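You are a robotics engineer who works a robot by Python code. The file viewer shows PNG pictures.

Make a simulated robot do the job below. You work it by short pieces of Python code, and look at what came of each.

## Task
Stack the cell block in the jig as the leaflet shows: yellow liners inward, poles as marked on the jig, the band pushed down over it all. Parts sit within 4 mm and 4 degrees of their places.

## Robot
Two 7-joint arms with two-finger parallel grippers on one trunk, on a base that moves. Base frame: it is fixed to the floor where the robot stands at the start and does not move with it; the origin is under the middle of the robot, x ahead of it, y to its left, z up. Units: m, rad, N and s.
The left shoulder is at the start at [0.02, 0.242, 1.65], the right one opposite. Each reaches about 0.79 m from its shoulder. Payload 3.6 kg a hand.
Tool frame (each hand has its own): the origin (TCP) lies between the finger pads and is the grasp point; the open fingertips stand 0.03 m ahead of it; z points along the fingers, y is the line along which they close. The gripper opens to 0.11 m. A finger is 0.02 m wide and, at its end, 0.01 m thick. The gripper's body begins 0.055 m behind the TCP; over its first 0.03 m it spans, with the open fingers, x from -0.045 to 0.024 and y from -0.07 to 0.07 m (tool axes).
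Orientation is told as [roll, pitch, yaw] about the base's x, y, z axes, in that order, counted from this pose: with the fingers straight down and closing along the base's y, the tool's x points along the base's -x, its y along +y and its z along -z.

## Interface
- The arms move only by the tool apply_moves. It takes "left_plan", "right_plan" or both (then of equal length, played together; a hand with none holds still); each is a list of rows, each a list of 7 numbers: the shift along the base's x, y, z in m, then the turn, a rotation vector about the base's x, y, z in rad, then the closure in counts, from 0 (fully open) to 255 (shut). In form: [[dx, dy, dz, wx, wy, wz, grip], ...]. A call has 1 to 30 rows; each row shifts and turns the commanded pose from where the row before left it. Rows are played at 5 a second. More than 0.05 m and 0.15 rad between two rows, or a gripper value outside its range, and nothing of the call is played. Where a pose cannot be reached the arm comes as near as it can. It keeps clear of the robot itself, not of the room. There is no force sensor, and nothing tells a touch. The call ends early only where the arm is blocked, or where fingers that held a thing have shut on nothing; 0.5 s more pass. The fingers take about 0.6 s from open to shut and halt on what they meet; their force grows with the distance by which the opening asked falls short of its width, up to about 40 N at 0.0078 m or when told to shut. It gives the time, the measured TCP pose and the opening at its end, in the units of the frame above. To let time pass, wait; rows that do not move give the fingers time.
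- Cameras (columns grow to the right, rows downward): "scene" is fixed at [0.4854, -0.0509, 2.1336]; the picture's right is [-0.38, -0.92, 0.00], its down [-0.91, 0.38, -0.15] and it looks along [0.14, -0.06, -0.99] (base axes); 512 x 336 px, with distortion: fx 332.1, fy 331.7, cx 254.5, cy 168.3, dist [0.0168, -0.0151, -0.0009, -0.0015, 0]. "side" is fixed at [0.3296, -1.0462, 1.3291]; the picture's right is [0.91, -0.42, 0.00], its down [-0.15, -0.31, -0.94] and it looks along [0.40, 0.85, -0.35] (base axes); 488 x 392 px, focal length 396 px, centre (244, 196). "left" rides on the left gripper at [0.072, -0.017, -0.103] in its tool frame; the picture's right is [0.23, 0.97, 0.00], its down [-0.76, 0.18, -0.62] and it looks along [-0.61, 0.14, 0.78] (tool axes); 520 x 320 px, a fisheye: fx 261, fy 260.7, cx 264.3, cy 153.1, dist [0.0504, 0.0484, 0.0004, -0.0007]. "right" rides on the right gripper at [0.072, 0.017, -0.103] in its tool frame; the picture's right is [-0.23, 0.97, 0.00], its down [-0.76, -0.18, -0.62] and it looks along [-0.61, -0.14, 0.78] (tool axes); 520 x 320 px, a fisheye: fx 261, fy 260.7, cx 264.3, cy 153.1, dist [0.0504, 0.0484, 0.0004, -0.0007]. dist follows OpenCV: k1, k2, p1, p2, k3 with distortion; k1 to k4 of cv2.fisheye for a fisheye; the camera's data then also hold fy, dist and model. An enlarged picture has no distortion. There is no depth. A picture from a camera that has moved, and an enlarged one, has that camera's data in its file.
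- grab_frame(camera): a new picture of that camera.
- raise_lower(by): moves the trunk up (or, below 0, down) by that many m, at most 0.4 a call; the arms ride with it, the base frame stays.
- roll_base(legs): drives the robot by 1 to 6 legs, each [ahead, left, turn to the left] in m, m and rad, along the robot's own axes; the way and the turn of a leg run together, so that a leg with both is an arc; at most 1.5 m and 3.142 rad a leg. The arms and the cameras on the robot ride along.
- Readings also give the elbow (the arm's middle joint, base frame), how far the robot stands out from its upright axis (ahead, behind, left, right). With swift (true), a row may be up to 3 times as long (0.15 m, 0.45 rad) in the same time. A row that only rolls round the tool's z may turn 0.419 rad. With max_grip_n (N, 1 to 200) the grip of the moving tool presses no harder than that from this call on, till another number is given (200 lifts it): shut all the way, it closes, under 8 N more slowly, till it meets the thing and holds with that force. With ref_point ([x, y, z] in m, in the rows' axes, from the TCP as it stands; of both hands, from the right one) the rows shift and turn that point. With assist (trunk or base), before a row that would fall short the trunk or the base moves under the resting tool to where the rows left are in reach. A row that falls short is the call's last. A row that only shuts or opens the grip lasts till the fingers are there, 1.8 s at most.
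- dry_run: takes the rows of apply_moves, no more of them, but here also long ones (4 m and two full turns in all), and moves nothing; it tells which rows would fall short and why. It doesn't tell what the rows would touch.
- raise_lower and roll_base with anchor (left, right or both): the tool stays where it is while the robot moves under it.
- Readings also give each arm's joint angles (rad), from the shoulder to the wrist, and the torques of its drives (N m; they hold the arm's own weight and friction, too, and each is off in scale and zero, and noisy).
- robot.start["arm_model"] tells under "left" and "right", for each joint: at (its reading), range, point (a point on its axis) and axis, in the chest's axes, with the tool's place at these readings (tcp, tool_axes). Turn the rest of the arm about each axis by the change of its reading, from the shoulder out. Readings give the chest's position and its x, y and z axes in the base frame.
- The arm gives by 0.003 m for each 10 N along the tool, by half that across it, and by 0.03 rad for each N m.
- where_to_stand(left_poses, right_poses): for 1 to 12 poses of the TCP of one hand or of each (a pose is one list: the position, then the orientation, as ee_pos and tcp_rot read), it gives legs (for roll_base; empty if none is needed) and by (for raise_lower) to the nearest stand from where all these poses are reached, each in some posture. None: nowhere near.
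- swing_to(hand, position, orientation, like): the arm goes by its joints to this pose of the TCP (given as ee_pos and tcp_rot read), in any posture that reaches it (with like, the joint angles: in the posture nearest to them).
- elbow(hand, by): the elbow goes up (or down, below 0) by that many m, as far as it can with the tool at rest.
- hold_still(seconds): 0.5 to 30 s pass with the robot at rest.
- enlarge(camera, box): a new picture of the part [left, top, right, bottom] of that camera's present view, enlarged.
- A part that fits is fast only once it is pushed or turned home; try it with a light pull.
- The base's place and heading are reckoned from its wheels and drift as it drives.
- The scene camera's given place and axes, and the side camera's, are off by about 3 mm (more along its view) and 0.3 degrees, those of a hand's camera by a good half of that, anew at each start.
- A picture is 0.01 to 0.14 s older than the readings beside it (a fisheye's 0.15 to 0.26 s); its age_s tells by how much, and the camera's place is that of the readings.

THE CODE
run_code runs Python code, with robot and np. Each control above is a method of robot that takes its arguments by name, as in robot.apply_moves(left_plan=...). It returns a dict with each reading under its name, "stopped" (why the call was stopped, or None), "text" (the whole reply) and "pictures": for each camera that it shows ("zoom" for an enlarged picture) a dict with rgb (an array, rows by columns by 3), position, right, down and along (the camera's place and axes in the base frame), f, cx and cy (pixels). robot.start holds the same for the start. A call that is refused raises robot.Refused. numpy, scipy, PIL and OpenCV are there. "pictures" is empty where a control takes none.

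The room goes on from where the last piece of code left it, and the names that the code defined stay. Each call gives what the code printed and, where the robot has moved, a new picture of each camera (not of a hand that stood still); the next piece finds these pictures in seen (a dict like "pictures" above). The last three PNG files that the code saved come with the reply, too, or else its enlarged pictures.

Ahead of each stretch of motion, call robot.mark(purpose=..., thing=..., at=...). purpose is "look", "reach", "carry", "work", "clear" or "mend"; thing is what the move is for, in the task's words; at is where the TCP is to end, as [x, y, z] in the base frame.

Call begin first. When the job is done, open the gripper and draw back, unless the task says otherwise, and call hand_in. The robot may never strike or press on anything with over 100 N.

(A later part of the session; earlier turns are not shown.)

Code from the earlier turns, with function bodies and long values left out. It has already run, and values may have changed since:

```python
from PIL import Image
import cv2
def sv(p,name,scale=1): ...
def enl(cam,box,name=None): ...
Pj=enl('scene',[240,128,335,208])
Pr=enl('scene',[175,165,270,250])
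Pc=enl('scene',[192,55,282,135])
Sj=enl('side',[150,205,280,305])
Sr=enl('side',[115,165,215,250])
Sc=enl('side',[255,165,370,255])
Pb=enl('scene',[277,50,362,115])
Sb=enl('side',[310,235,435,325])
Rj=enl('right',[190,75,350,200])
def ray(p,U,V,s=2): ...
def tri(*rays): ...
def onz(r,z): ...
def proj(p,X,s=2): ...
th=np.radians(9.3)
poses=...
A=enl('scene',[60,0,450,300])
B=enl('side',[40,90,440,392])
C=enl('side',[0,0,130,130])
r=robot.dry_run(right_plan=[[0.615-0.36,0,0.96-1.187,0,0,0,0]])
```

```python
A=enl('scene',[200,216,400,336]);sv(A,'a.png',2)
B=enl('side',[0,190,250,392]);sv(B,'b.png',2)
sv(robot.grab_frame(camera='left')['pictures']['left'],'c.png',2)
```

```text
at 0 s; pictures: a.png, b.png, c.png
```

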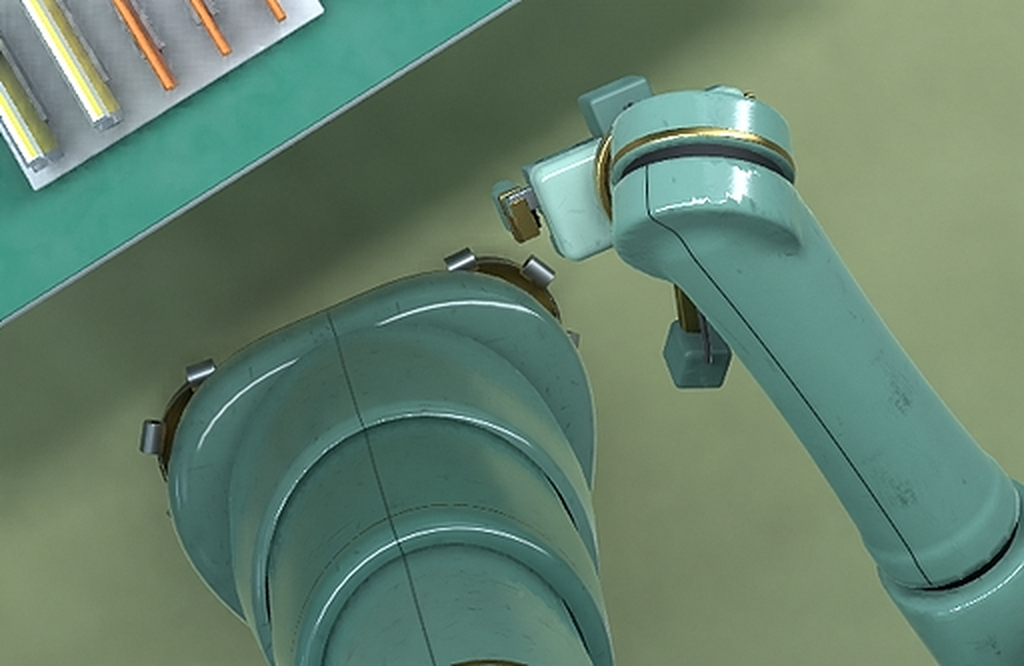

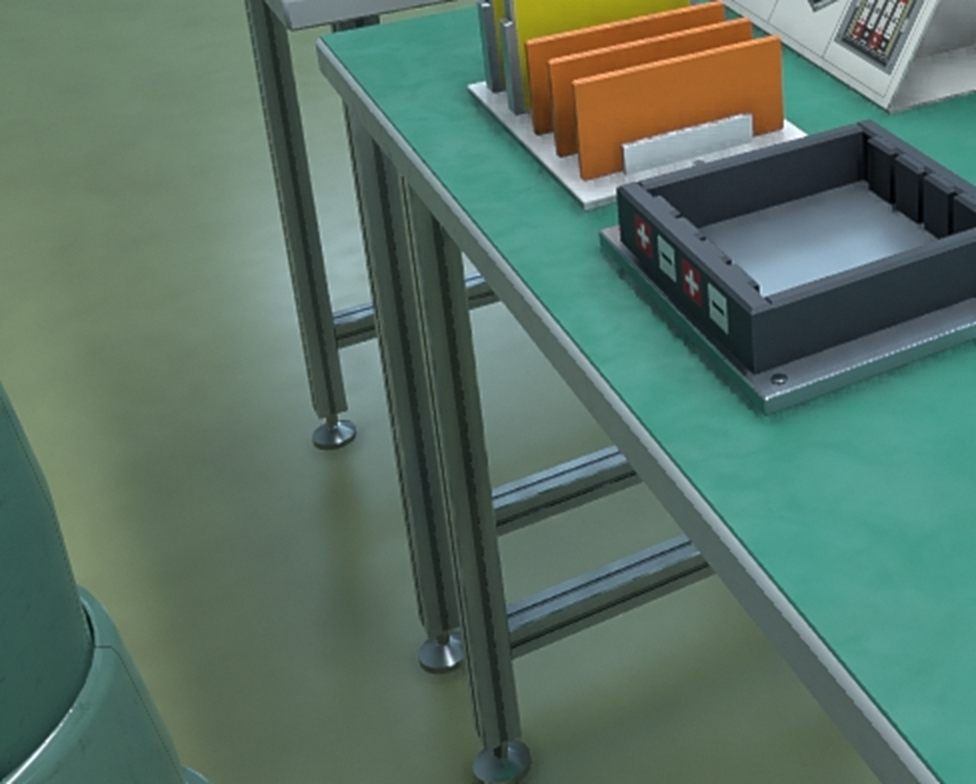

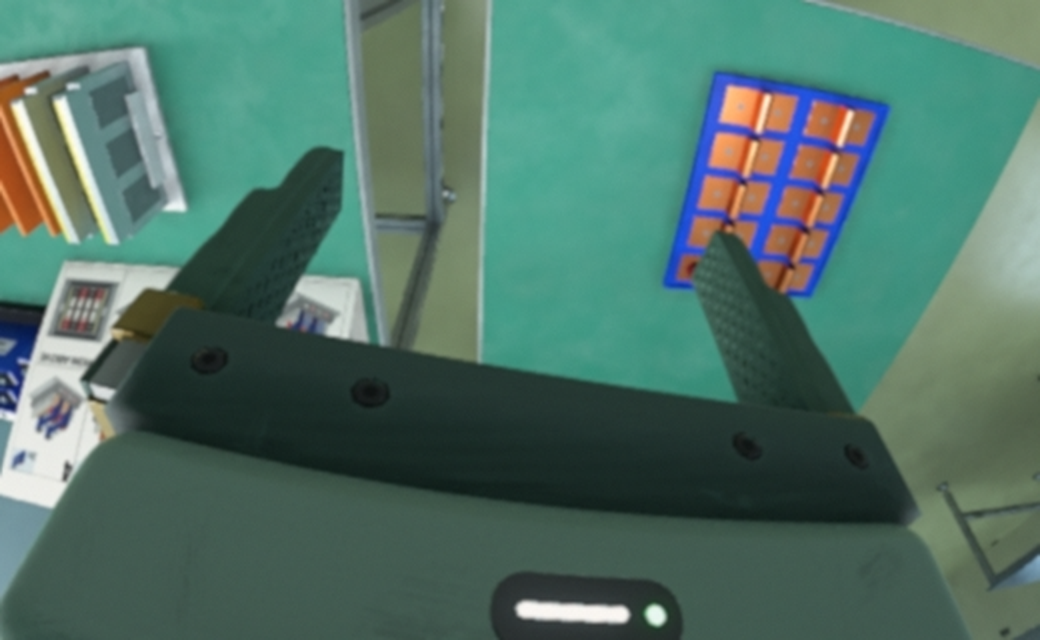

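```python
def onplane(r,p0,n):
    o,d=r;n=np.array(n,float);return o+d*((np.array(p0)-o)@n)/(d@n)
for uv in [(328,310),(334,332),(360,413),(365,428),(391,517),(397,537),(404,556),(433,664)]:
    print(uv,onplane(ray(A,*uv),[0,0.002,0],[0,1,0]),onplane(ray(A,*uv),[0,0.006,0],[0,1,0]))
print('wheels',onz(ray(A,500,258),0.1),onz(ray(A,170,402),0.1))
for uv in [(0,385),(78,585),(100,605),(185,770)]:
    o,d=ray(B,*uv); t=-(o[:2]@d[:2])/(d[:2]@d[:2]); print(uv,o+t*d)
print('legs',onz(ray(B,500,765),0),onz(ray(B,441,657),0))
for q in [[1.0,-0.2,0.96,0,0,1.62],[1.05,-0.2,0.96,0,0,1.62],[1.1,-0.2,0.96,0,0,1.62],[1.15,-0.2,0.96,0,0,1.62],[1.2,-0.2,0.96,0,0,1.62],[1.3,-0.2,0.96,0,0,1.62]]:
    r=robot.where_to_stand(right_poses=[q]);print(q,r['text'].replace('\n',' '))
```

```text
(328, 310) [0.2245 0.002  0.3303] [0.2048 0.006  0.194 ]
(334, 332) [0.2159 0.002  0.4185] [0.1956 0.006  0.2888]
(360, 413) [0.1719 0.002  0.5918] [0.1482 0.006  0.4752]
(365, 428) [0.1638 0.002  0.6157] [0.1395 0.006  0.5009]
(391, 517) [0.1393 0.002  0.8086] [0.1131 0.006  0.7084]
(397, 537) [0.1339 0.002  0.8425] [0.1073 0.006  0.7449]
(404, 556) [0.1229 0.002  0.8526] [0.0955 0.006  0.7558]
(433, 664) [0.1144 0.002  1.0456] [0.0863 0.006  0.9633]
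wheels [ 0.1689 -0.1983  0.1   ] [0.1662 0.2156 0.1   ]
(0, 385) [0.1259 0.024  0.745 ]
(78, 585) [0.1424 0.0249 0.573 ]
(100, 605) [0.1527 0.0252 0.5513]
(185, 770) [0.1824 0.0251 0.3837]
legs [0.4323 0.3232 0.    ] [0.3969 0.516  0.    ]
[1.0, -0.2, 0.96, 0, 0, 1.62] legs: [[0.3, -0.075, 0.0], [0.0, 0.0, 1.047]] by: -0.4
[1.05, -0.2, 0.96, 0, 0, 1.62] legs: [[0.3, -0.15, 0.0], [0.0, 0.0, 1.047]] by: -0.5
[1.1, -0.2, 0.96, 0, 0, 1.62] legs: [[0.375, -0.375, 0.0], [0.0, 0.0, 1.571]] by: -0.4
[1.15, -0.2, 0.96, 0, 0, 1.62] legs: [[0.375, -0.375, 0.0], [0.0, 0.0, 1.571]] by: -0.4
[1.2, -0.2, 0.96, 0, 0, 1.62] legs: None by: None
[1.3, -0.2, 0.96, 0, 0, 1.62] legs: None by: None
at 0 s; pictures: scene, side
```

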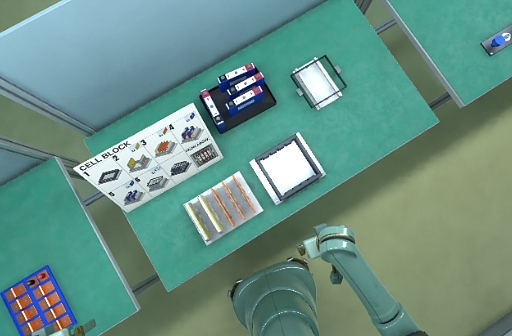

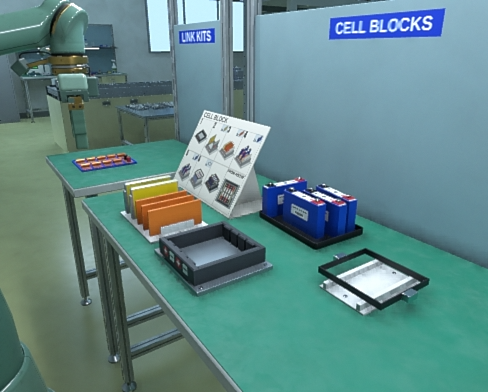

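```python
from PIL import ImageDraw
from scipy.spatial.transform import Rotation as Rot
from scipy.optimize import least_squares
def Rz(a): return Rot.from_euler('z',a).as_matrix()
def rect(p,O,ex,ey,xr,yr,res=0.00025,grid=0.01,gamma=1.0,name=None):
    # picture right = ex, picture up = ey
    xs=np.arange(xr[0],xr[1],res);ys=np.arange(yr[1],yr[0],-res)
    X,Y=np.meshgrid(xs,ys)
    P=np.array(O)+X.reshape(-1,1)*np.array(ex)+Y.reshape(-1,1)*np.array(ey)
    uv=(proj(p,P,1)-0.5).astype(np.float32).reshape(len(ys),len(xs),2)
    im=cv2.remap(p['rgb'],uv[...,0],uv[...,1],cv2.INTER_CUBIC)
    if gamma!=1: im=(255*(im/255.)**gamma).astype(np.uint8)
    if name is None: return im,xs,ys
    I=Image.fromarray(im);d=ImageDraw.Draw(I,'RGBA')
    if grid:
        for g in np.arange(np.ceil(xr[0]/grid),xr[1]/grid)*grid:
            x=(g-xr[0])/res;d.line([(x,0),(x,I.height)],fill=(255,0,0,60));d.text((x+1,0),'%d'%round(g*1000),fill=(255,255,0))
        for g in np.arange(np.ceil(yr[0]/grid),yr[1]/grid)*grid:
            y=(yr[1]-g)/res;d.line([(0,y),(I.width,y)],fill=(255,0,0,60));d.text((0,y),'%d'%round(g*1000),fill=(255,255,0))
    I.save(name);return I
ex=Rz(th)[:,0];ey=Rz(th)[:,1];ez=np.array([0,0,1.])
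Pj1=enl('scene',[245,128,330,183]);Pj2=enl('scene',[245,155,330,210])
Sj1=enl('side',[205,212,286,277]);Sj2=enl('side',[148,228,229,293])
Rj1=enl('right',[205,85,292,150]);Rj2=enl('right',[245,85,332,150]);Rj3=enl('right',[240,140,327,200])
print(Rj1['rgb'].shape,Rj1['f'],Pj1['f'],Sj1['f'])
rect(Pj,[0.6147,-0.2433,0.899],-ey,ex,(-0.125,0.125),(-0.11,0.11),gamma=0.6,name='a.png')
rect(Rj,[0.6147,-0.2433,0.895],-ey,ex,(-0.125,0.125),(-0.11,0.11),gamma=0.6,name='b.png')
sv((255*(Sj1['rgb']/255.)**0.6).astype(np.uint8),'c.png',2)
```

```text
(520, 520, 3) 1512.3 2000.2 2384.1
at 0 s; pictures: a.png, b.png, c.png
```

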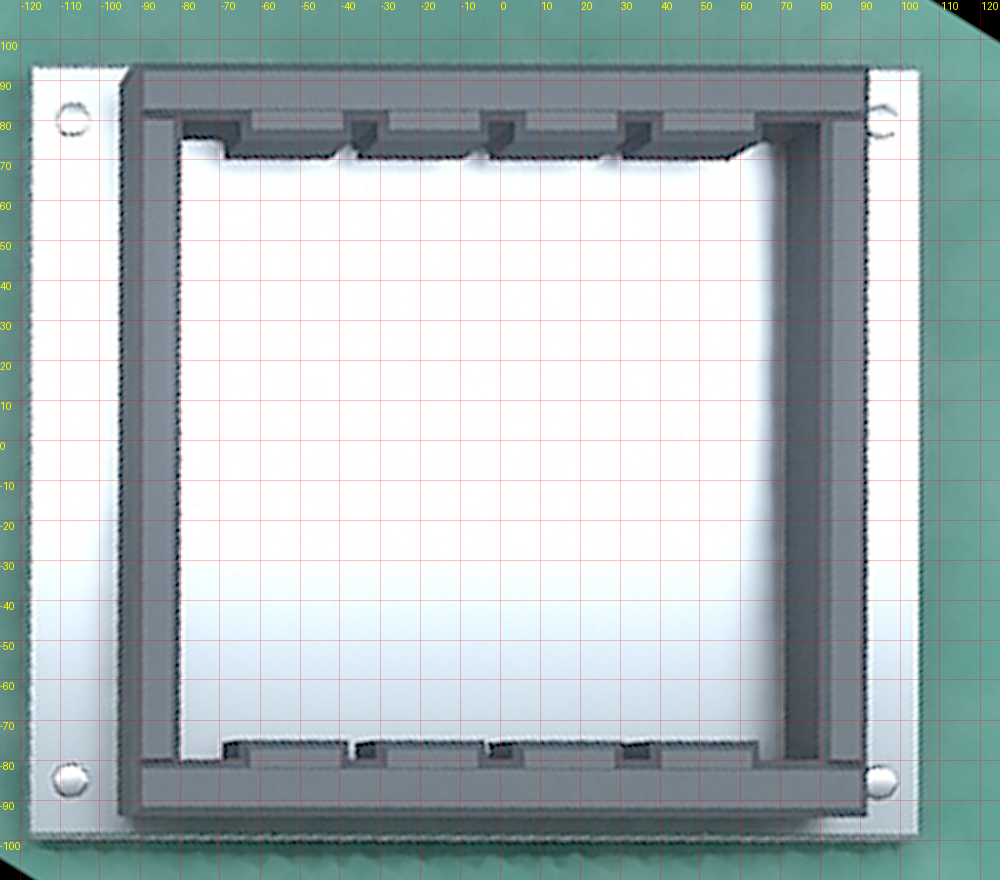

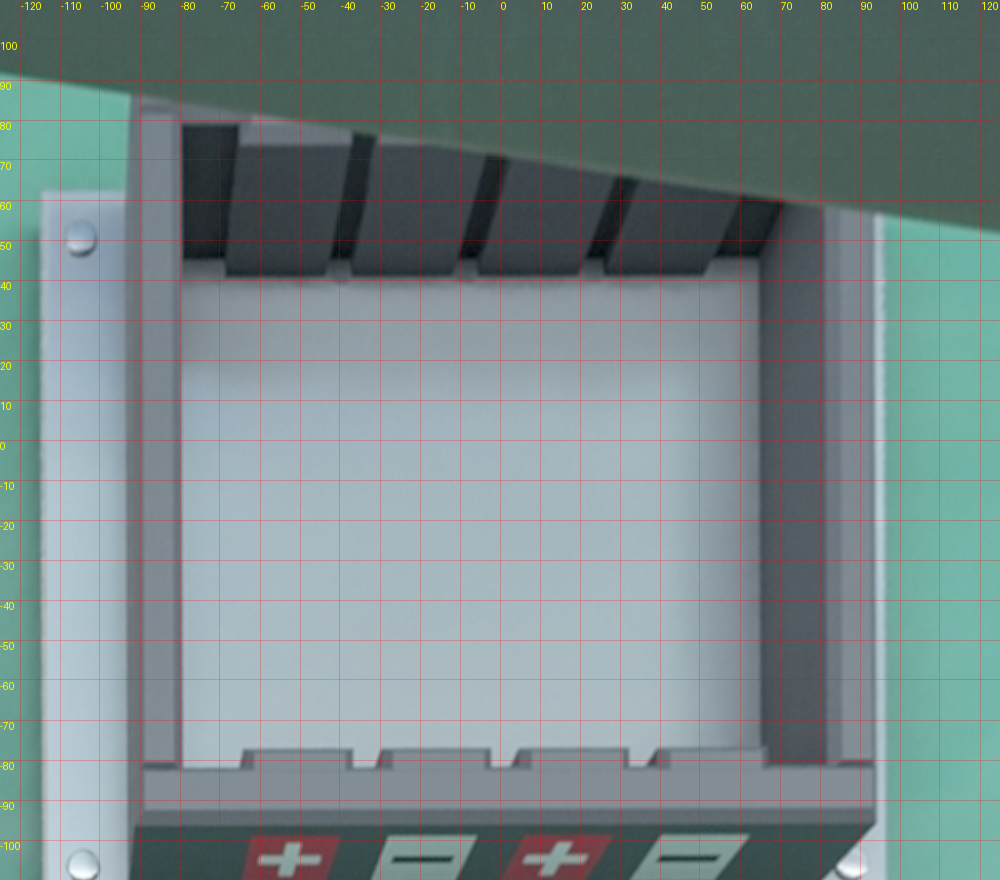

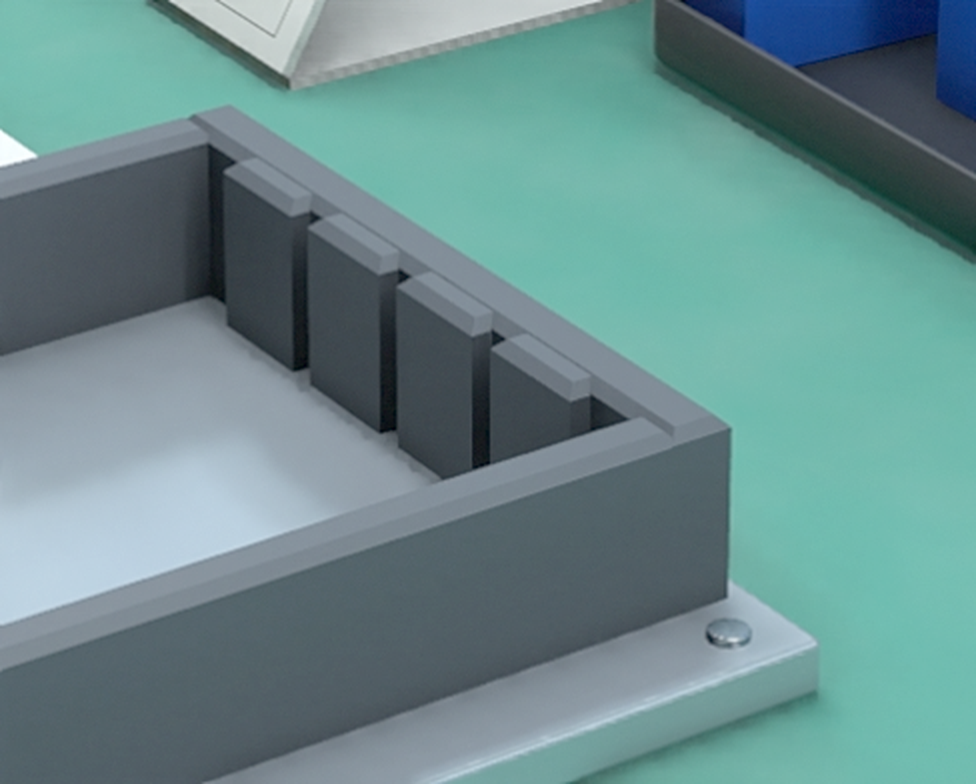

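```python
Pr1=enl('scene',[180,168,265,223]);Pr2=enl('scene',[175,193,260,248])
Sr1=enl('side',[118,170,199,235]);Sr2=enl('side',[130,183,211,248])
Lr=enl('left',[0,15,110,130])
rect(Pr,[0.57,0.04,0.9316],-ey,ex,(-0.125,0.125),(-0.1,0.1),name='a.png')
rect(Pr2,[0.57,0.04,0.9543],-ey,ex,(-0.125,-0.025),(-0.1,0.1),res=0.0002,name='b.png')
sv(Lr,'c.png',2)
```

```text
at 0 s; pictures: a.png, b.png, c.png
```

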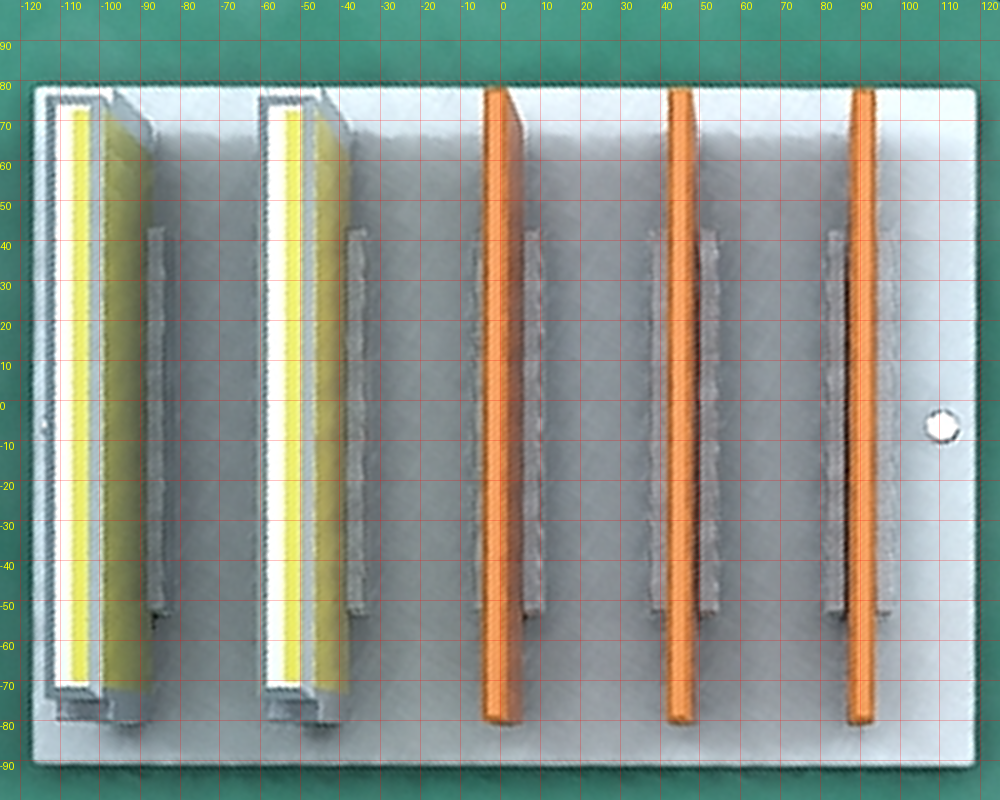

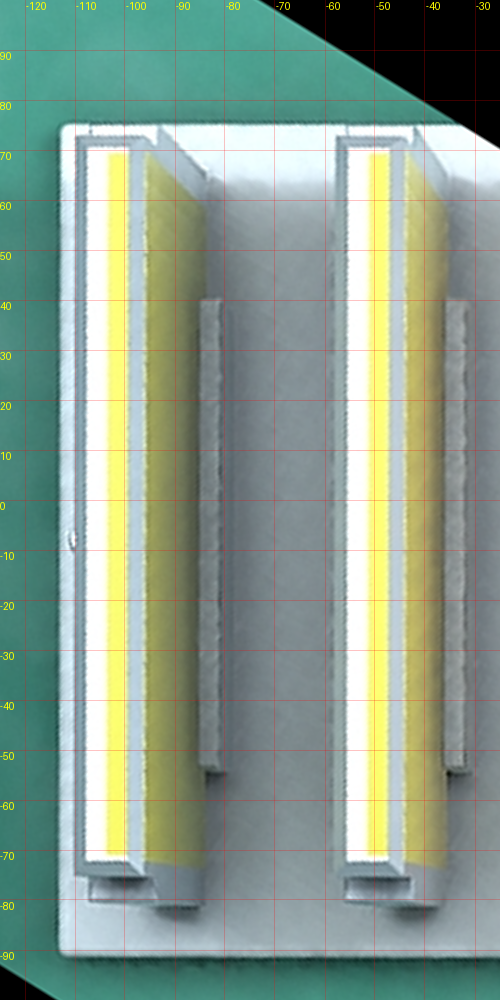

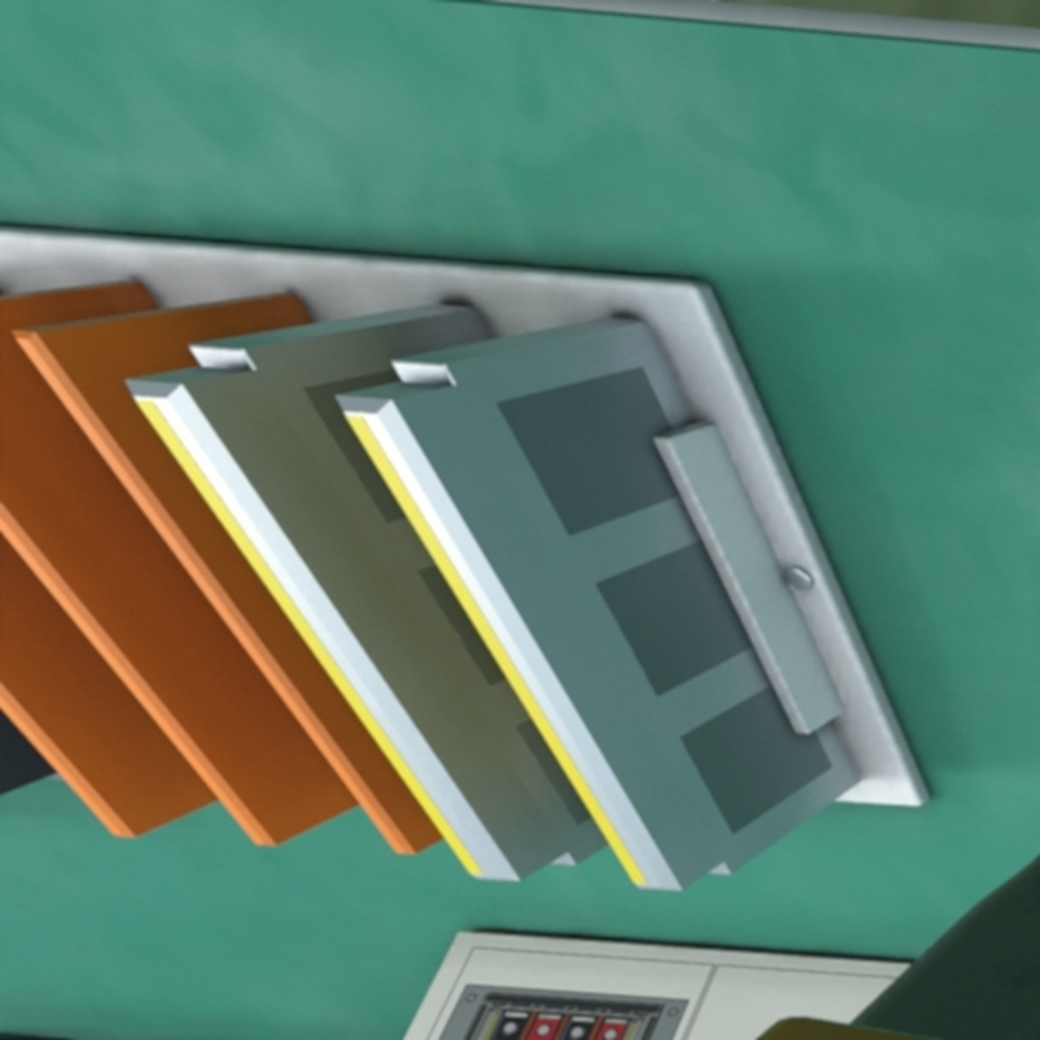

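```python
rect(Pc,[0.94,-0.16,0.9505],-ey,ex,(-0.135,0.135),(-0.11,0.11),name='a.png')
rect(Pb,[0.8891,-0.4933,0.884],-ey,ex,(-0.125,0.125),(-0.11,0.11),gamma=0.6,name='b.png')
sv((255*(Sr1['rgb']/255.)**0.8).astype(np.uint8),'c.png',2)
```

```text
at 0 s; pictures: a.png, b.png, c.png
```

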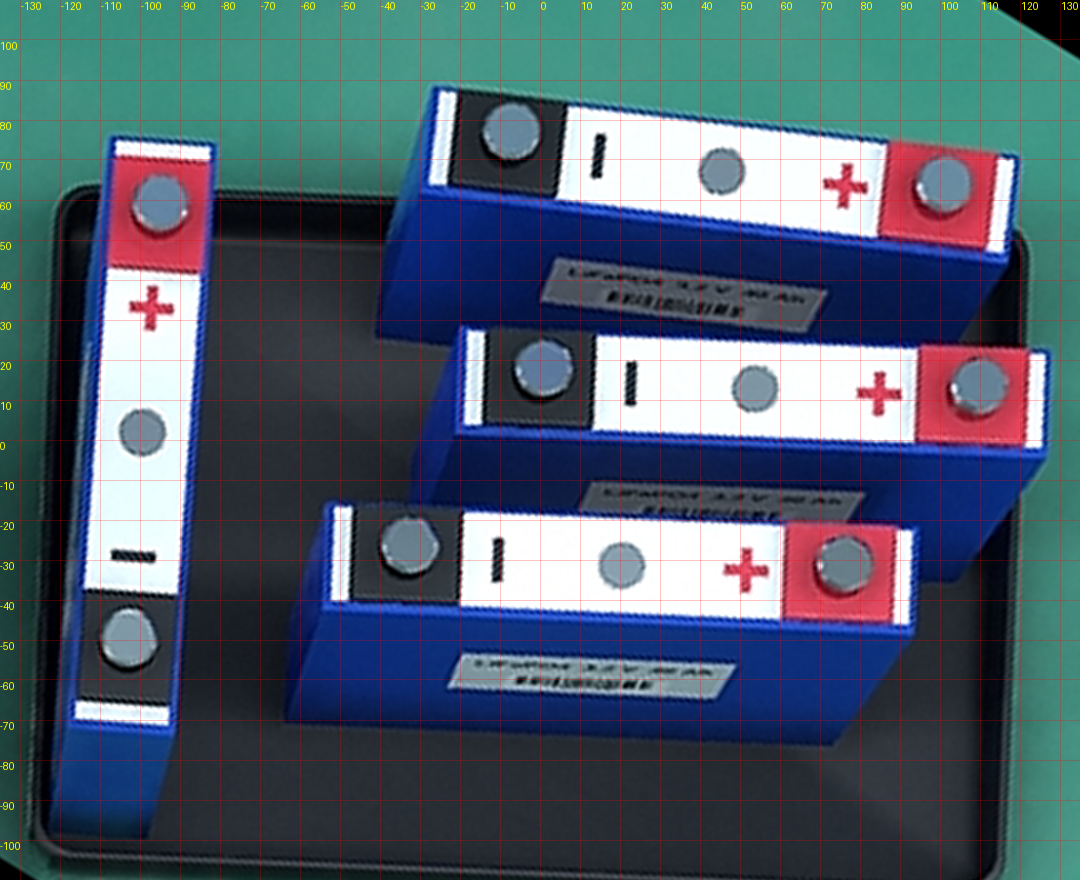

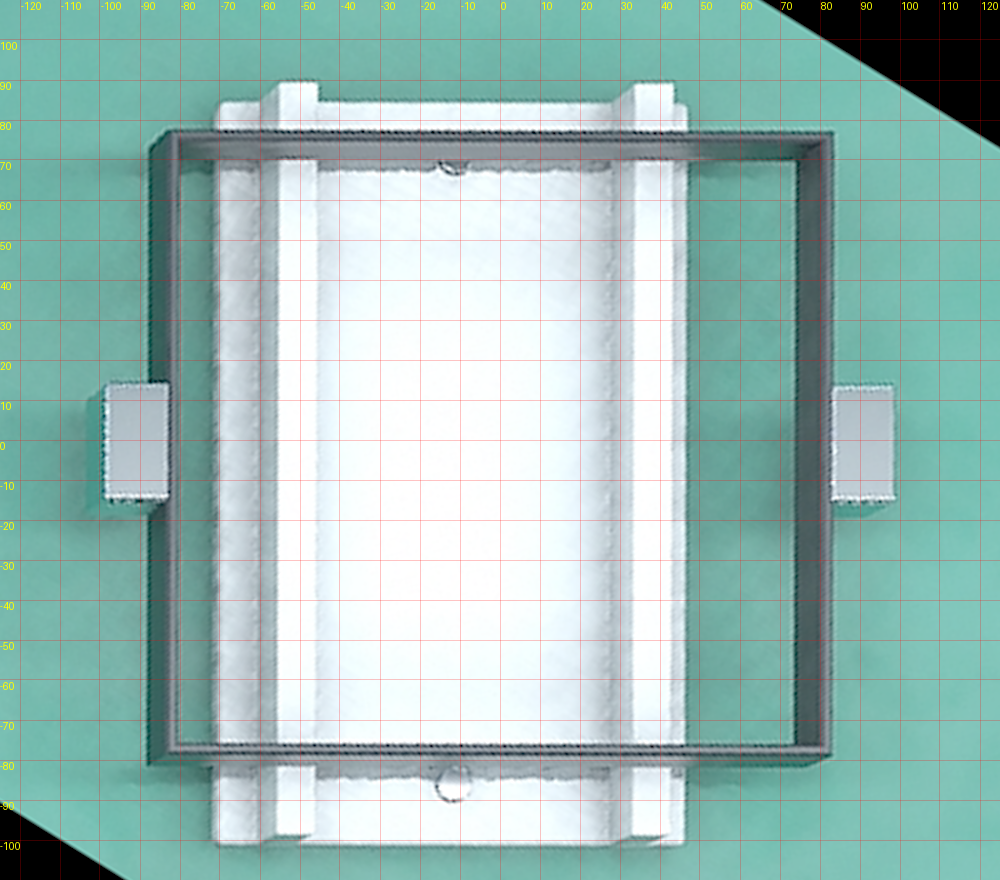

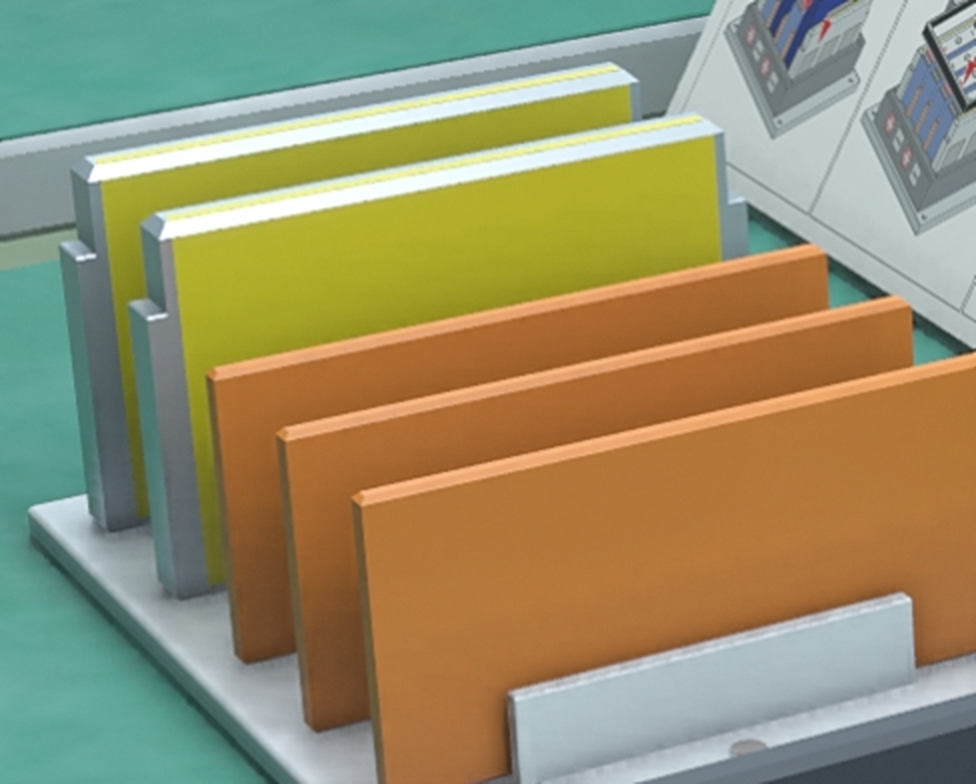

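```python
AM=robot.start['arm_model']
def rotm(a,t):
    a=np.array(a)/np.linalg.norm(a);K=np.array([[0,-a[2],a[1]],[a[2],0,-a[0]],[-a[1],a[0],0]])
    return np.eye(3)+np.sin(t)*K+(1-np.cos(t))*K@K
def fk(h,q):
    m=AM[h];R=np.eye(3);t=np.zeros(3);ps=[];ax=[]
    for i in range(7):
        p=np.array(m['point'][i]);a=np.array(m['axis'][i])
        ps.append(R@p+t);ax.append(R@a)
        Ri=rotm(a,q[i]-m['at'][i]);t=t+R@(p-Ri@p);R=R@Ri
    return R@np.array(m['tcp'])+t,R@np.array(m['tool_axes']).T,np.array(ps),np.array(ax)
R0=np.diag([-1.,1,-1])
def ik(h,q,P,R,it=40):
    q=np.array(q,float);rg=np.array(AM[h]['range'])
    for _ in range(it):
        p,Rc,ps,ax=fk(h,q)
        e=np.r_[P-p,0.3*Rot.from_matrix(R@Rc.T).as_rotvec()]
        if np.linalg.norm(e)<2e-4:break
        J=np.r_[np.cross(ax,p-ps).T,0.3*ax.T]
        dq=J.T@np.linalg.solve(J@J.T+1e-4*np.eye(6),e)
        dq*=min(1,0.2/np.abs(dq).max())
        q=np.clip(q+dq,rg[:,0]+0.03,rg[:,1]-0.03)
    return q,np.linalg.norm(e),ps
J0=np.array([0.6147,-0.2433,0.])
T0=J0-0.156*ex
def tw(u,v,z=0): return T0+u*ex+v*ey+z*ez
def sim(h,stand,zc,wps,q0=None,verbose=True):
    C=tw(stand[0],stand[1],zc);Rb=Rz(th+stand[2])
    q=np.array(AM[h]['at'] if q0 is None else q0)
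    p,Rc,_,_=fk(h,q);cur=np.r_[Rb@p+C,stand[2]]
    for nm,u,v,z,yaw in wps:
        tg=np.r_[tw(u,v,z),np.radians(yaw)];em=0;ez_=9
        for s in np.linspace(0,1,12)[1:]:
            c=cur+(tg-cur)*s
            q,e,ps=ik(h,q,Rb.T@(c[:3]-C),Rb.T@Rz(th+c[3])@R0);em=max(em,e)
        el=Rb@ps[3]+C
        if verbose:print('%-8s err %.3f'%(nm,em),np.round(q,2),'elbow',np.round([(el-T0)@ex,(el-T0)@ey,el[2]],2),'d %.3f'%np.linalg.norm(ps[5]-ps[1]))
        cur=tg
for q4 in [0.035,0.2,0.4,0.6,2.5]:
    q=np.array(AM['right']['at']);q[3]=q4;ps=fk('right',q)[2];print(q4,np.linalg.norm(ps[5]-ps[1]))
WL=[('E1',.155,.335,.96,0),('up',.155,.335,1.08,0),('J',.156,.073,1.08,0),('J',.156,.073,.96,0),('E2',.155,.39,.96,0),('up',.155,.39,1.08,0),('J',.156,-.073,1.08,-180),('J',.156,-.073,.96,-180),('S',.155,.2,.94,0),('J',.156,0,.94,0)]
WR=[('B',.459,.009,.965,90),('up',.459,.009,1.09,90),('J1',.156,.05,1.09,0),('J1',.156,.05,.98,0),('C',.503,-.024,.965,90),('J3',.156,-.017,1.09,0),('A',.492,.129,.965,0),('J2',.156,.017,1.09,0),('D',.556,-.016,.965,-90),('J4',.156,-.05,1.09,0),('band',.386,-.38,.895,90),('J',.156,-.09,1.0,90)]
for st,zc in [((-0.15,-0.1,np.radians(45)),1.3),((-0.15,-0.05,np.radians(40)),1.3),((-0.15,-0.12,np.radians(55)),1.3)]:
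    print(st,zc);sim('left',st,zc,WL);print();sim('right',st,zc,WR)
```

```text
0.035 0.6008591060787661
0.2 0.6027637126382859
0.4 0.5995847620759163
0.6 0.5904245836009858
2.5 0.24561401395511226
(-0.15, -0.1, np.float64(0.7853981633974483)) 1.3
E1       err 0.000 [ 0.8  -0.08 -0.42  1.07  1.1  -2.31  0.49] elbow [-0.11  0.23  1.1 ] d 0.547
up       err 0.000 [ 1.02  0.03 -0.61  1.21  1.87 -2.83  1.11] elbow [-0.11  0.28  1.16] d 0.526
J        err 0.000 [ 1.08 -0.13 -1.17  1.58  2.13 -2.63  1.81] elbow [-0.06  0.23  1.17] d 0.464
J        err 0.000 [ 0.67 -0.19 -1.04  1.46  1.5  -2.5   1.37] elbow [-0.11  0.17  1.07] d 0.487
E2       err 0.000 [ 1.    0.06 -0.71  0.82  1.29 -2.03  0.34] elbow [-0.11  0.28  1.15] d 0.574
up       err 0.000 [ 1.13  0.08 -0.63  1.    1.66 -2.53  0.73] elbow [-0.11  0.3   1.19] d 0.555
J        err 0.056 [ 1.05 -0.37 -1.31  1.45  2.05 -2.57 -1.15] elbow [-0.03  0.16  1.17] d 0.488
J        err 0.041 [ 0.99 -0.37 -1.59  1.31  1.66 -2.   -1.56] elbow [-0.04  0.15  1.15] d 0.511
S        err 0.000 [ 1.13  0.14 -1.51  1.35  1.7  -1.78  0.98] elbow [-0.12  0.3   1.17] d 0.506
J        err 0.000 [ 1.09 -0.23 -1.66  1.38  1.68 -1.83  1.43] elbow [-0.05  0.2   1.16] d 0.500

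B        err 0.000 [ 0.68  0.37 -0.16  1.25  1.33 -2.42  0.17] elbow [ 0.26 -0.19  1.09] d 0.521
up       err 0.000 [ 0.93  0.6  -0.46  1.37  2.1  -2.83  0.77] elbow [ 0.31 -0.21  1.16] d 0.501
J1       err 0.001 [ 1.48  0.61 -1.54  2.18  2.13 -1.94  2.97] elbow [ 0.34 -0.18  1.28] d 0.331
J1       err 0.000 [ 1.18  0.6  -1.59  2.08  1.75 -1.84  2.86] elbow [ 0.32 -0.19  1.2 ] d 0.355
C        err 0.000 [ 1.09  0.81 -1.2   1.09  1.81 -1.73 -0.01] elbow [ 0.33 -0.25  1.2 ] d 0.543
J3       err 0.001 [ 1.56  0.8  -1.65  2.41  2.09 -1.84  2.97] elbow [ 0.35 -0.23  1.3 ] d 0.270
A        err 0.012 [ 1.29  0.23 -1.32  0.32  1.79 -1.63  1.35] elbow [ 0.26 -0.05  1.23] d 0.602
J2       err 0.000 [ 1.53  0.71 -1.61  2.29  2.11 -1.87  2.97] elbow [ 0.34 -0.2   1.29] d 0.301
D        err 0.000 [ 1.29  0.61 -1.51  0.57  2.   -1.58  2.78] elbow [ 0.33 -0.18  1.23] d 0.592
J4       err 0.013 [ 1.57  0.91 -1.67  2.48  2.07 -1.83  2.97] elbow [ 0.35 -0.27  1.3 ] d 0.250
band     err 0.038 [ 1.12  1.74 -1.97  1.75  1.7  -0.85 -0.53] elbow [ 0.23 -0.5   1.3 ] d 0.430
J        err 0.029 [ 1.27  1.03 -1.78  2.48  1.63 -1.74  1.31] elbow [ 0.34 -0.31  1.24] d 0.250
(-0.15, -0.05, np.float64(0.6981317007977318)) 1.3
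E1       err 0.000 [ 0.64 -0.08 -0.38  1.35  1.22 -2.57  0.76] elbow [-0.11  0.25  1.07] d 0.506
up       err 0.002 [ 1.01  0.21 -0.8   1.47  2.13 -2.81  1.42] elbow [-0.11  0.36  1.15] d 0.484
J        err 0.000 [ 1.1  -0.15 -1.23  1.63  2.15 -2.6   1.96] elbow [-0.03  0.27  1.17] d 0.453
J        err 0.000 [ 0.67 -0.18 -1.12  1.51  1.55 -2.5   1.56] elbow [-0.09  0.21  1.07] d 0.477
E2       err 0.000 [ 0.84  0.18 -0.7   1.2   1.43 -2.25  0.67] elbow [-0.13  0.34  1.11] d 0.529
up       err 0.000 [ 1.07  0.26 -0.78  1.33  1.98 -2.64  1.12] elbow [-0.12  0.37  1.17] d 0.508
J        err 0.079 [ 1.14 -0.37 -1.39  1.41  2.02 -2.39 -1.12] elbow [-0.    0.21  1.19] d 0.494
J        err 0.069 [ 0.94 -0.37 -1.58  1.27  1.63 -2.04 -1.45] elbow [-0.03  0.19  1.13] d 0.518
S        err 0.016 [ 1.08  0.17 -1.48  1.5   1.68 -1.86  1.2 ] elbow [-0.09  0.34  1.15] d 0.480
J        err 0.000 [ 1.03 -0.27 -1.63  1.38  1.65 -1.9   1.58] elbow [-0.03  0.22  1.15] d 0.500

B        err 0.000 [ 0.66  0.37 -0.17  1.28  1.36 -2.44  0.12] elbow [ 0.25 -0.17  1.09] d 0.517
up       err 0.000 [ 0.93  0.61 -0.48  1.4   2.13 -2.83  0.71] elbow [ 0.3  -0.2   1.16] d 0.496
J1       err 0.001 [ 1.43  0.65 -1.5   2.28  2.14 -2.    2.97] elbow [ 0.33 -0.18  1.26] d 0.305
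J1       err 0.000 [ 1.11  0.65 -1.55  2.17  1.74 -1.91  2.84] elbow [ 0.31 -0.19  1.18] d 0.331
C        err 0.000 [ 1.06  0.79 -1.13  1.1   1.77 -1.77 -0.07] elbow [ 0.31 -0.24  1.19] d 0.542
J3       err 0.004 [ 1.44  0.87 -1.52  2.48  2.12 -1.96  2.96] elbow [ 0.33 -0.25  1.27] d 0.250
A        err 0.003 [ 1.3   0.13 -1.23  0.16  1.7  -1.61  1.2 ] elbow [ 0.27 -0.04  1.22] d 0.603
J2       err 1.161 [ 2.94  0.51 -0.08  0.06  1.61 -1.57 -2.97] elbow [ 0.14 -0.32  1.57] d 0.602
D        err 1.319 [ 2.94  2.54  2.25  0.06  2.83 -2.83  0.49] elbow [ 0.09 -0.37  1.03] d 0.602
J4       err 1.022 [ 2.94  2.54  2.3   0.06  2.83 -2.83 -1.95] elbow [ 0.1  -0.37  1.03] d 0.602
band     err 0.969 [ 2.94  2.54  2.54  0.06  2.83 -2.83 -2.58] elbow [ 0.1  -0.37  1.04] d 0.602
J        err 0.902 [ 2.94  2.54  2.15  0.06  2.83 -2.83 -2.97] elbow [ 0.09 -0.37  1.03] d 0.602
(-0.15, -0.12, np.float64(0.9599310885968813)) 1.3
E1       err 0.000 [ 1.07 -0.27 -0.56  0.51  0.98 -1.9   0.16] elbow [-0.1   0.2   1.18] d 0.595
up       err 0.000 [ 1.13 -0.3  -0.37  0.78  1.19 -2.47  0.5 ] elbow [-0.09  0.2   1.2 ] d 0.577
J        err 0.000 [ 1.02 -0.31 -1.11  1.41  2.05 -2.73  1.64] elbow [-0.09  0.17  1.16] d 0.495
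J        err 0.000 [ 0.66 -0.35 -1.02  1.28  1.34 -2.42  1.11] elbow [-0.12  0.11  1.09] d 0.516
E2       err 0.022 [ 1.27 -0.28 -0.74  0.12  1.09 -1.61 -0.1 ] elbow [-0.1   0.22  1.21] d 0.602
up       err 0.020 [ 1.46 -0.3  -0.45  0.13  1.03 -1.92  0.02] elbow [-0.09  0.22  1.28] d 0.603
J        err 1.381 [-0.44  2.54  1.69  0.06  2.01 -1.82 -2.97] elbow [-0.4   0.22  1.55] d 0.602
J        err 1.476 [ 2.94  2.54  2.52  0.06  1.92 -1.19 -2.97] elbow [-0.49  0.1   1.03] d 0.602
S        err 1.035 [ 2.94  2.54  2.54  0.06  1.87 -1.28 -2.97] elbow [-0.49  0.1   1.04] d 0.602
J        err 0.995 [ 2.94  2.54  2.54  0.06  1.91 -1.29 -2.97] elbow [-0.49  0.1   1.04] d 0.602

B        err 0.000 [ 0.51  0.48  0.02  1.41  1.46 -2.54  0.31] elbow [ 0.27 -0.19  1.07] d 0.494
up       err 0.000 [ 0.78  0.82 -0.36  1.53  2.21 -2.8   0.86] elbow [ 0.34 -0.23  1.16] d 0.473
J1       err 0.006 [ 1.66  0.76 -1.75  2.26  2.08 -1.73  2.97] elbow [ 0.36 -0.15  1.32] d 0.309
J1       err 0.001 [ 1.41  0.72 -1.86  2.16  1.7  -1.57  2.92] elbow [ 0.35 -0.15  1.25] d 0.335
C        err 0.000 [ 1.28  1.09 -1.62  1.28  1.95 -1.47  0.01] elbow [ 0.37 -0.26  1.25] d 0.516
J3       err 0.005 [ 1.86  0.9  -1.97  2.48  2.01 -1.58  2.97] elbow [ 0.37 -0.2   1.35] d 0.250
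A        err 0.000 [ 1.38  0.54 -1.78  0.63  2.15 -1.49  1.48] elbow [ 0.33 -0.09  1.24] d 0.589
J2       err 0.000 [ 1.86  0.81 -1.97  2.38  2.03 -1.54  2.95] elbow [ 0.36 -0.17  1.36] d 0.278
D        err 0.000 [ 1.49  0.92 -2.04  0.91  2.25 -1.33  2.84] elbow [ 0.37 -0.2   1.27] d 0.565
J4       err 0.055 [ 1.96  1.   -2.09  2.48  1.97 -1.55  2.97] elbow [ 0.37 -0.24  1.36] d 0.250
band     err 0.085 [ 1.89  2.24 -2.38  1.82  1.57 -1.3  -0.5 ] elbow [ 0.18 -0.52  1.22] d 0.414
J        err 0.074 [ 1.78  1.02 -2.4   2.48  1.44 -1.39  1.45] elbow [ 0.37 -0.24  1.32] d 0.250
at 0 s; pictures: none, as the robot has not moved
```

```python
s0=robot.start
def toolR(rpy): return Rot.from_euler('xyz',rpy).as_matrix()@R0
F1=enl('right',[330,50,500,220]);F2=enl('right',[60,90,220,250])
Rt=toolR(s0['right_tcp_rot']);Pt=np.array(s0['right_ee_pos'])
rect(F1,Pt+0.01*Rt[:,0],Rt[:,1],-Rt[:,2],(0.03,0.10),(-0.05,0.06),res=0.00015,gamma=0.5,name='a.png')
rect(F2,Pt+0.01*Rt[:,0],Rt[:,1],-Rt[:,2],(-0.10,-0.03),(-0.05,0.06),res=0.00015,gamma=0.5,name='b.png')
Sg0=enl('side',[35,60,116,145]);sv(Sg0,'c.png',2)
Pg0=enl('scene',[280,218,365,273])
W1=[('E1',.155,.335,.955,0),('up',.155,.335,1.07,0),('J',.156,.073,1.07,0),('J',.156,.073,.96,0),('up',.156,.073,1.02,0),('E2',.155,.39,.955,180),('up',.155,.39,1.08,180),('J',.156,-.073,1.08,0),('J',.156,-.073,.96,0),('S',.155,.2,.94,0),('J',.156,0,1.06,0),('J',.156,-.035,.94,0)]
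sim('right',(-0.26,0.32,np.radians(28)),1.5,W1)
def tuv(P): P=np.array(P)-T0; return np.array([P@ex,P@ey,P[2]])
print(tuv([0,0,0]),tw(-0.26,0.32),tuv([0.5608,0.0902,0.9545]),tuv([0.5525,0.1418,0.9543]))
```

```text
E1       err 0.000 [ 0.16  0.05 -0.26  1.35  0.65 -1.8   1.3 ] elbow [-0.06  0.15  1.2 ] d 0.505
up       err 0.000 [ 0.14 -0.12 -0.08  1.74  0.81 -2.42  1.47] elbow [-0.08  0.18  1.2 ] d 0.432
J        err 0.000 [-0.2   0.21  0.44  1.99  1.2  -2.41  1.09] elbow [-0.12  0.03  1.2 ] d 0.375
J        err 0.000 [-0.22  0.24  0.31  1.63  0.86 -1.8   0.77] elbow [-0.12  0.02  1.2 ] d 0.454
up       err 0.000 [-0.23  0.22  0.38  1.85  1.01 -2.1   0.91] elbow [-0.13  0.03  1.2 ] d 0.409
E2       err 0.000 [ 0.44  0.22 -0.83  1.18  0.96 -1.63 -1.52] elbow [0.03 0.15 1.23] d 0.531
up       err 0.000 [ 0.46  0.29 -0.73  1.62  1.31 -2.21 -1.14] elbow [0.04 0.13 1.24] d 0.457
J        err 0.000 [-0.61  0.7   0.57  1.83  1.45 -1.86  0.85] elbow [-0.13 -0.12  1.3 ] d 0.412
J        err 0.000 [-0.41  0.57  0.38  1.44  1.13 -1.53  0.53] elbow [-0.11 -0.08  1.25] d 0.489
S        err 0.000 [-0.07  0.21 -0.04  1.53  0.74 -1.74  1.06] elbow [-0.09  0.06  1.19] d 0.474
J        err 0.000 [-0.4   0.49  0.45  1.9   1.3  -2.07  0.97] elbow [-0.13 -0.06  1.24] d 0.397
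J        err 0.000 [-0.32  0.43  0.39  1.43  0.99 -1.57  0.53] elbow [-0.12 -0.04  1.23] d 0.491
[-0.4113  0.3394  0.    ] [0.1525 0.0053 0.    ] [0.1567 0.3378 0.9545] [0.1569 0.3901 0.9543]
at 0 s; pictures: a.png, b.png, c.png
```

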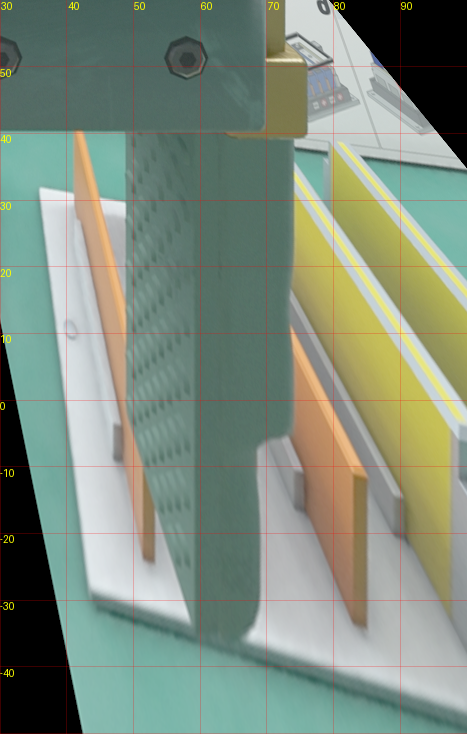

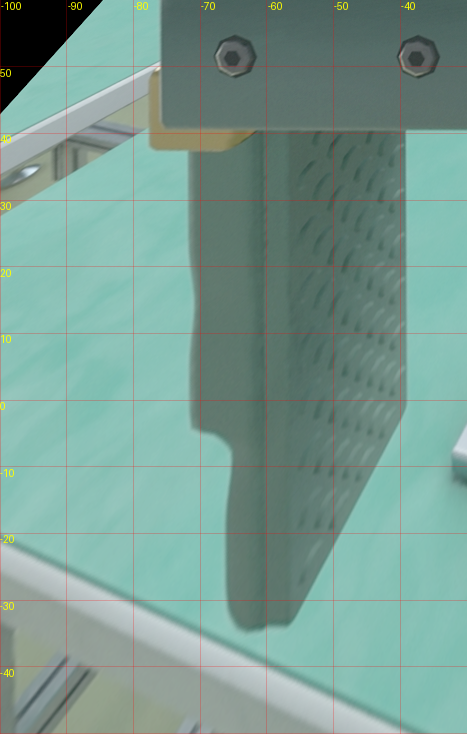

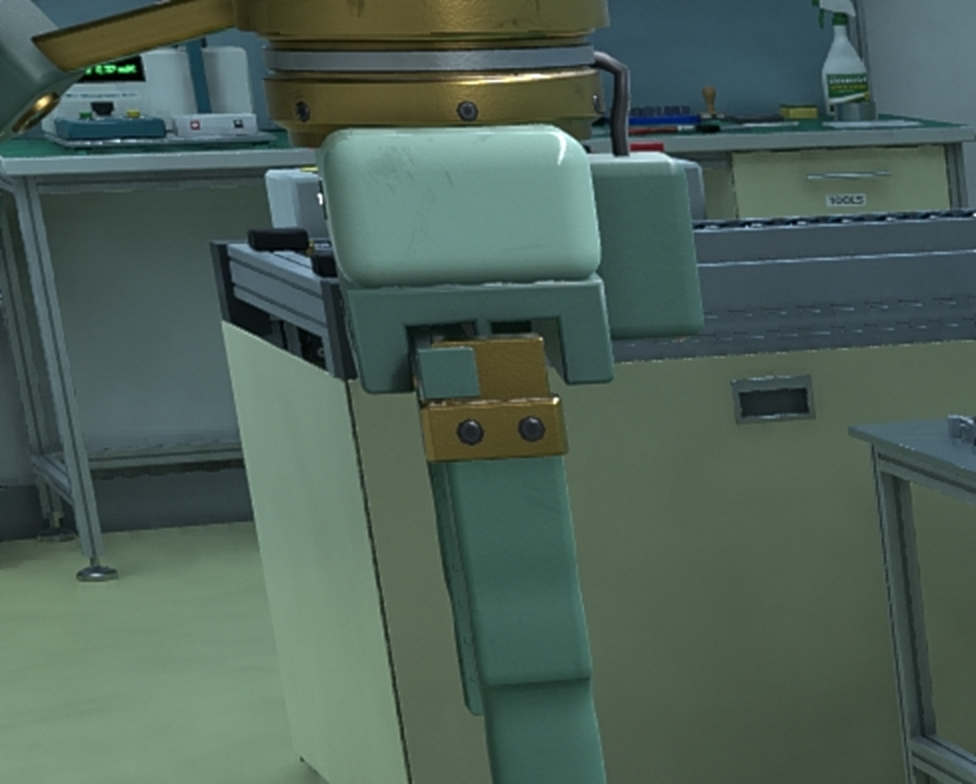

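```python
def arc_leg(cur,tg):
    d=Rz(-cur[2])[:2,:2]@(np.array(tg[:2])-np.array(cur[:2]));ph=tg[2]-cur[2]
    M=np.array([[np.sin(ph),-(1-np.cos(ph))],[1-np.cos(ph),np.sin(ph)]])/ph
    a=np.linalg.solve(M,d);return [float(a[0]),float(a[1]),float(ph)]
robot.mark(purpose='reach',thing='end plate with yellow liner',at=[0.5608,0.0902,0.955])
leg=arc_leg(s0['robot x, y, heading'],[0.1525,0.015,th+np.radians(29)]);print(leg)
last=robot.roll_base(legs=[leg]);print(last['text'])
```

```text
[0.15188814293846858, -0.0387477540175832, 0.6694611035138283]
time: 2.4
left_ee_pos: [0.1462, 0.6553, 1.2124]
left_tcp_rot: [0.0, -0.002, 0.66]
left_opening: 0.11
left_joint angles: [0.281, 0.548, 0.176, 1.25, 1.141, -2.035, 0.368]
left_joint torques: [11.01, 8.68, 3.4, 5.88, 0.09, -0.05, -0.13]
left_elbow: [-0.0043, 0.412, 1.4045]
right_ee_pos: [0.5564, 0.0729, 1.1875]
right_tcp_rot: [0.0, 0.0, 0.66]
right_opening: 0.1099
right_joint angles: [0.101, 0.115, -0.239, 1.716, 0.941, -2.243, 1.059]
right_joint torques: [8.57, -0.32, 0.74, 6.57, -0.08, 0.06, -0.04]
right_elbow: [0.3782, -0.1532, 1.3435]
trunk travel left (down, up): [-0.763, 0.0]
robot x, y, heading: [0.1538, 0.0149, 0.658]
stands out: [0.444, 0.282, 0.58, 0.328]
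chest position: [0.149, 0.0115, 1.6498]
chest axes: [[0.7899, 0.6132, 0.0014], [-0.6132, 0.7899, -0.0001], [-0.0011, -0.0008, 1.0]]
at 2 s; pictures: scene, right, left, side
```

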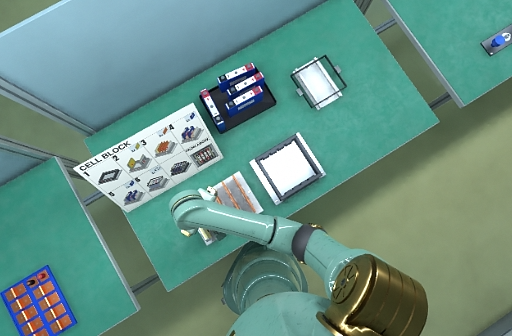

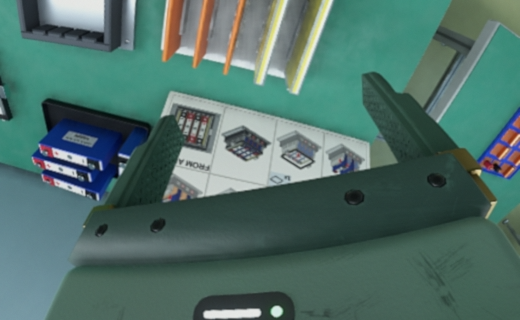

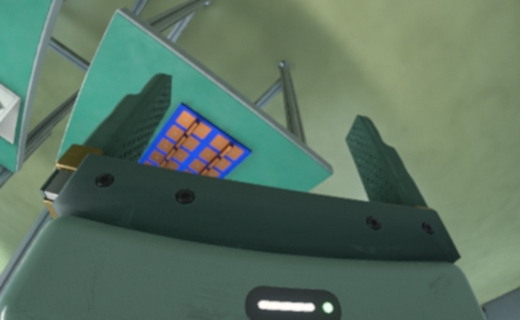

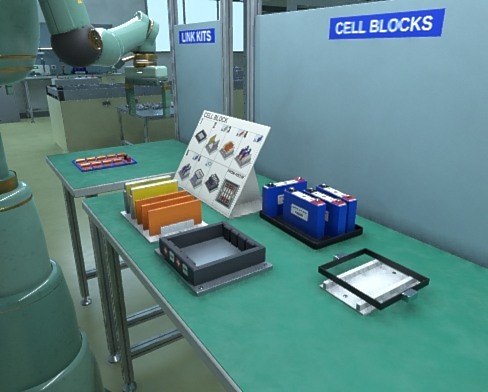

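```python
def camT(p): return np.c_[p['right'],p['down'],p['along']],np.array(p['position'])
def camtool(r,h='right',p=None):
    Rt=toolR(r[h+'_tcp_rot']);Pt=np.array(r[h+'_ee_pos']);Rc,Pc_=camT(p or r['pictures'][h])
    return Rt.T@(Pc_-Pt),Rot.from_matrix(Rt.T@Rc).as_rotvec()
for h in ['right','left']:
    print(camtool(s0,h),camtool(last,h))
print(last['right_ee_pos'],last['right_tcp_rot'])
s1=last
H1a=enl('right',[150,0,350,100]);H1b=enl('right',[165,85,375,200]);H1c=enl('right',[10,0,150,70]);H1d=enl('right',[25,95,155,205])
sv(H1a,'a.png',2);sv((255*(H1c['rgb']/255.)**0.7).astype(np.uint8),'b.png',2)
Sg1=enl('side',[108,62,189,127]);sv(Sg1,'c.png',2)
```

```text
Traceback (most recent call last):
  File "code18", line 7, in <module>
    print(camtool(s0,h),camtool(last,h))
                        ~~~~~~~^^^^^^^^
  File "code18", line 4, in camtool
    Rt=toolR(r[h+'_tcp_rot']);Pt=np.array(r[h+'_ee_pos']);Rc,Pc_=camT(p or r['pictures'][h])
                                                                           ~~~~~~~~~~~~~^^^
KeyError: 'right'
at 2 s; pictures: none, as the robot has not moved
```

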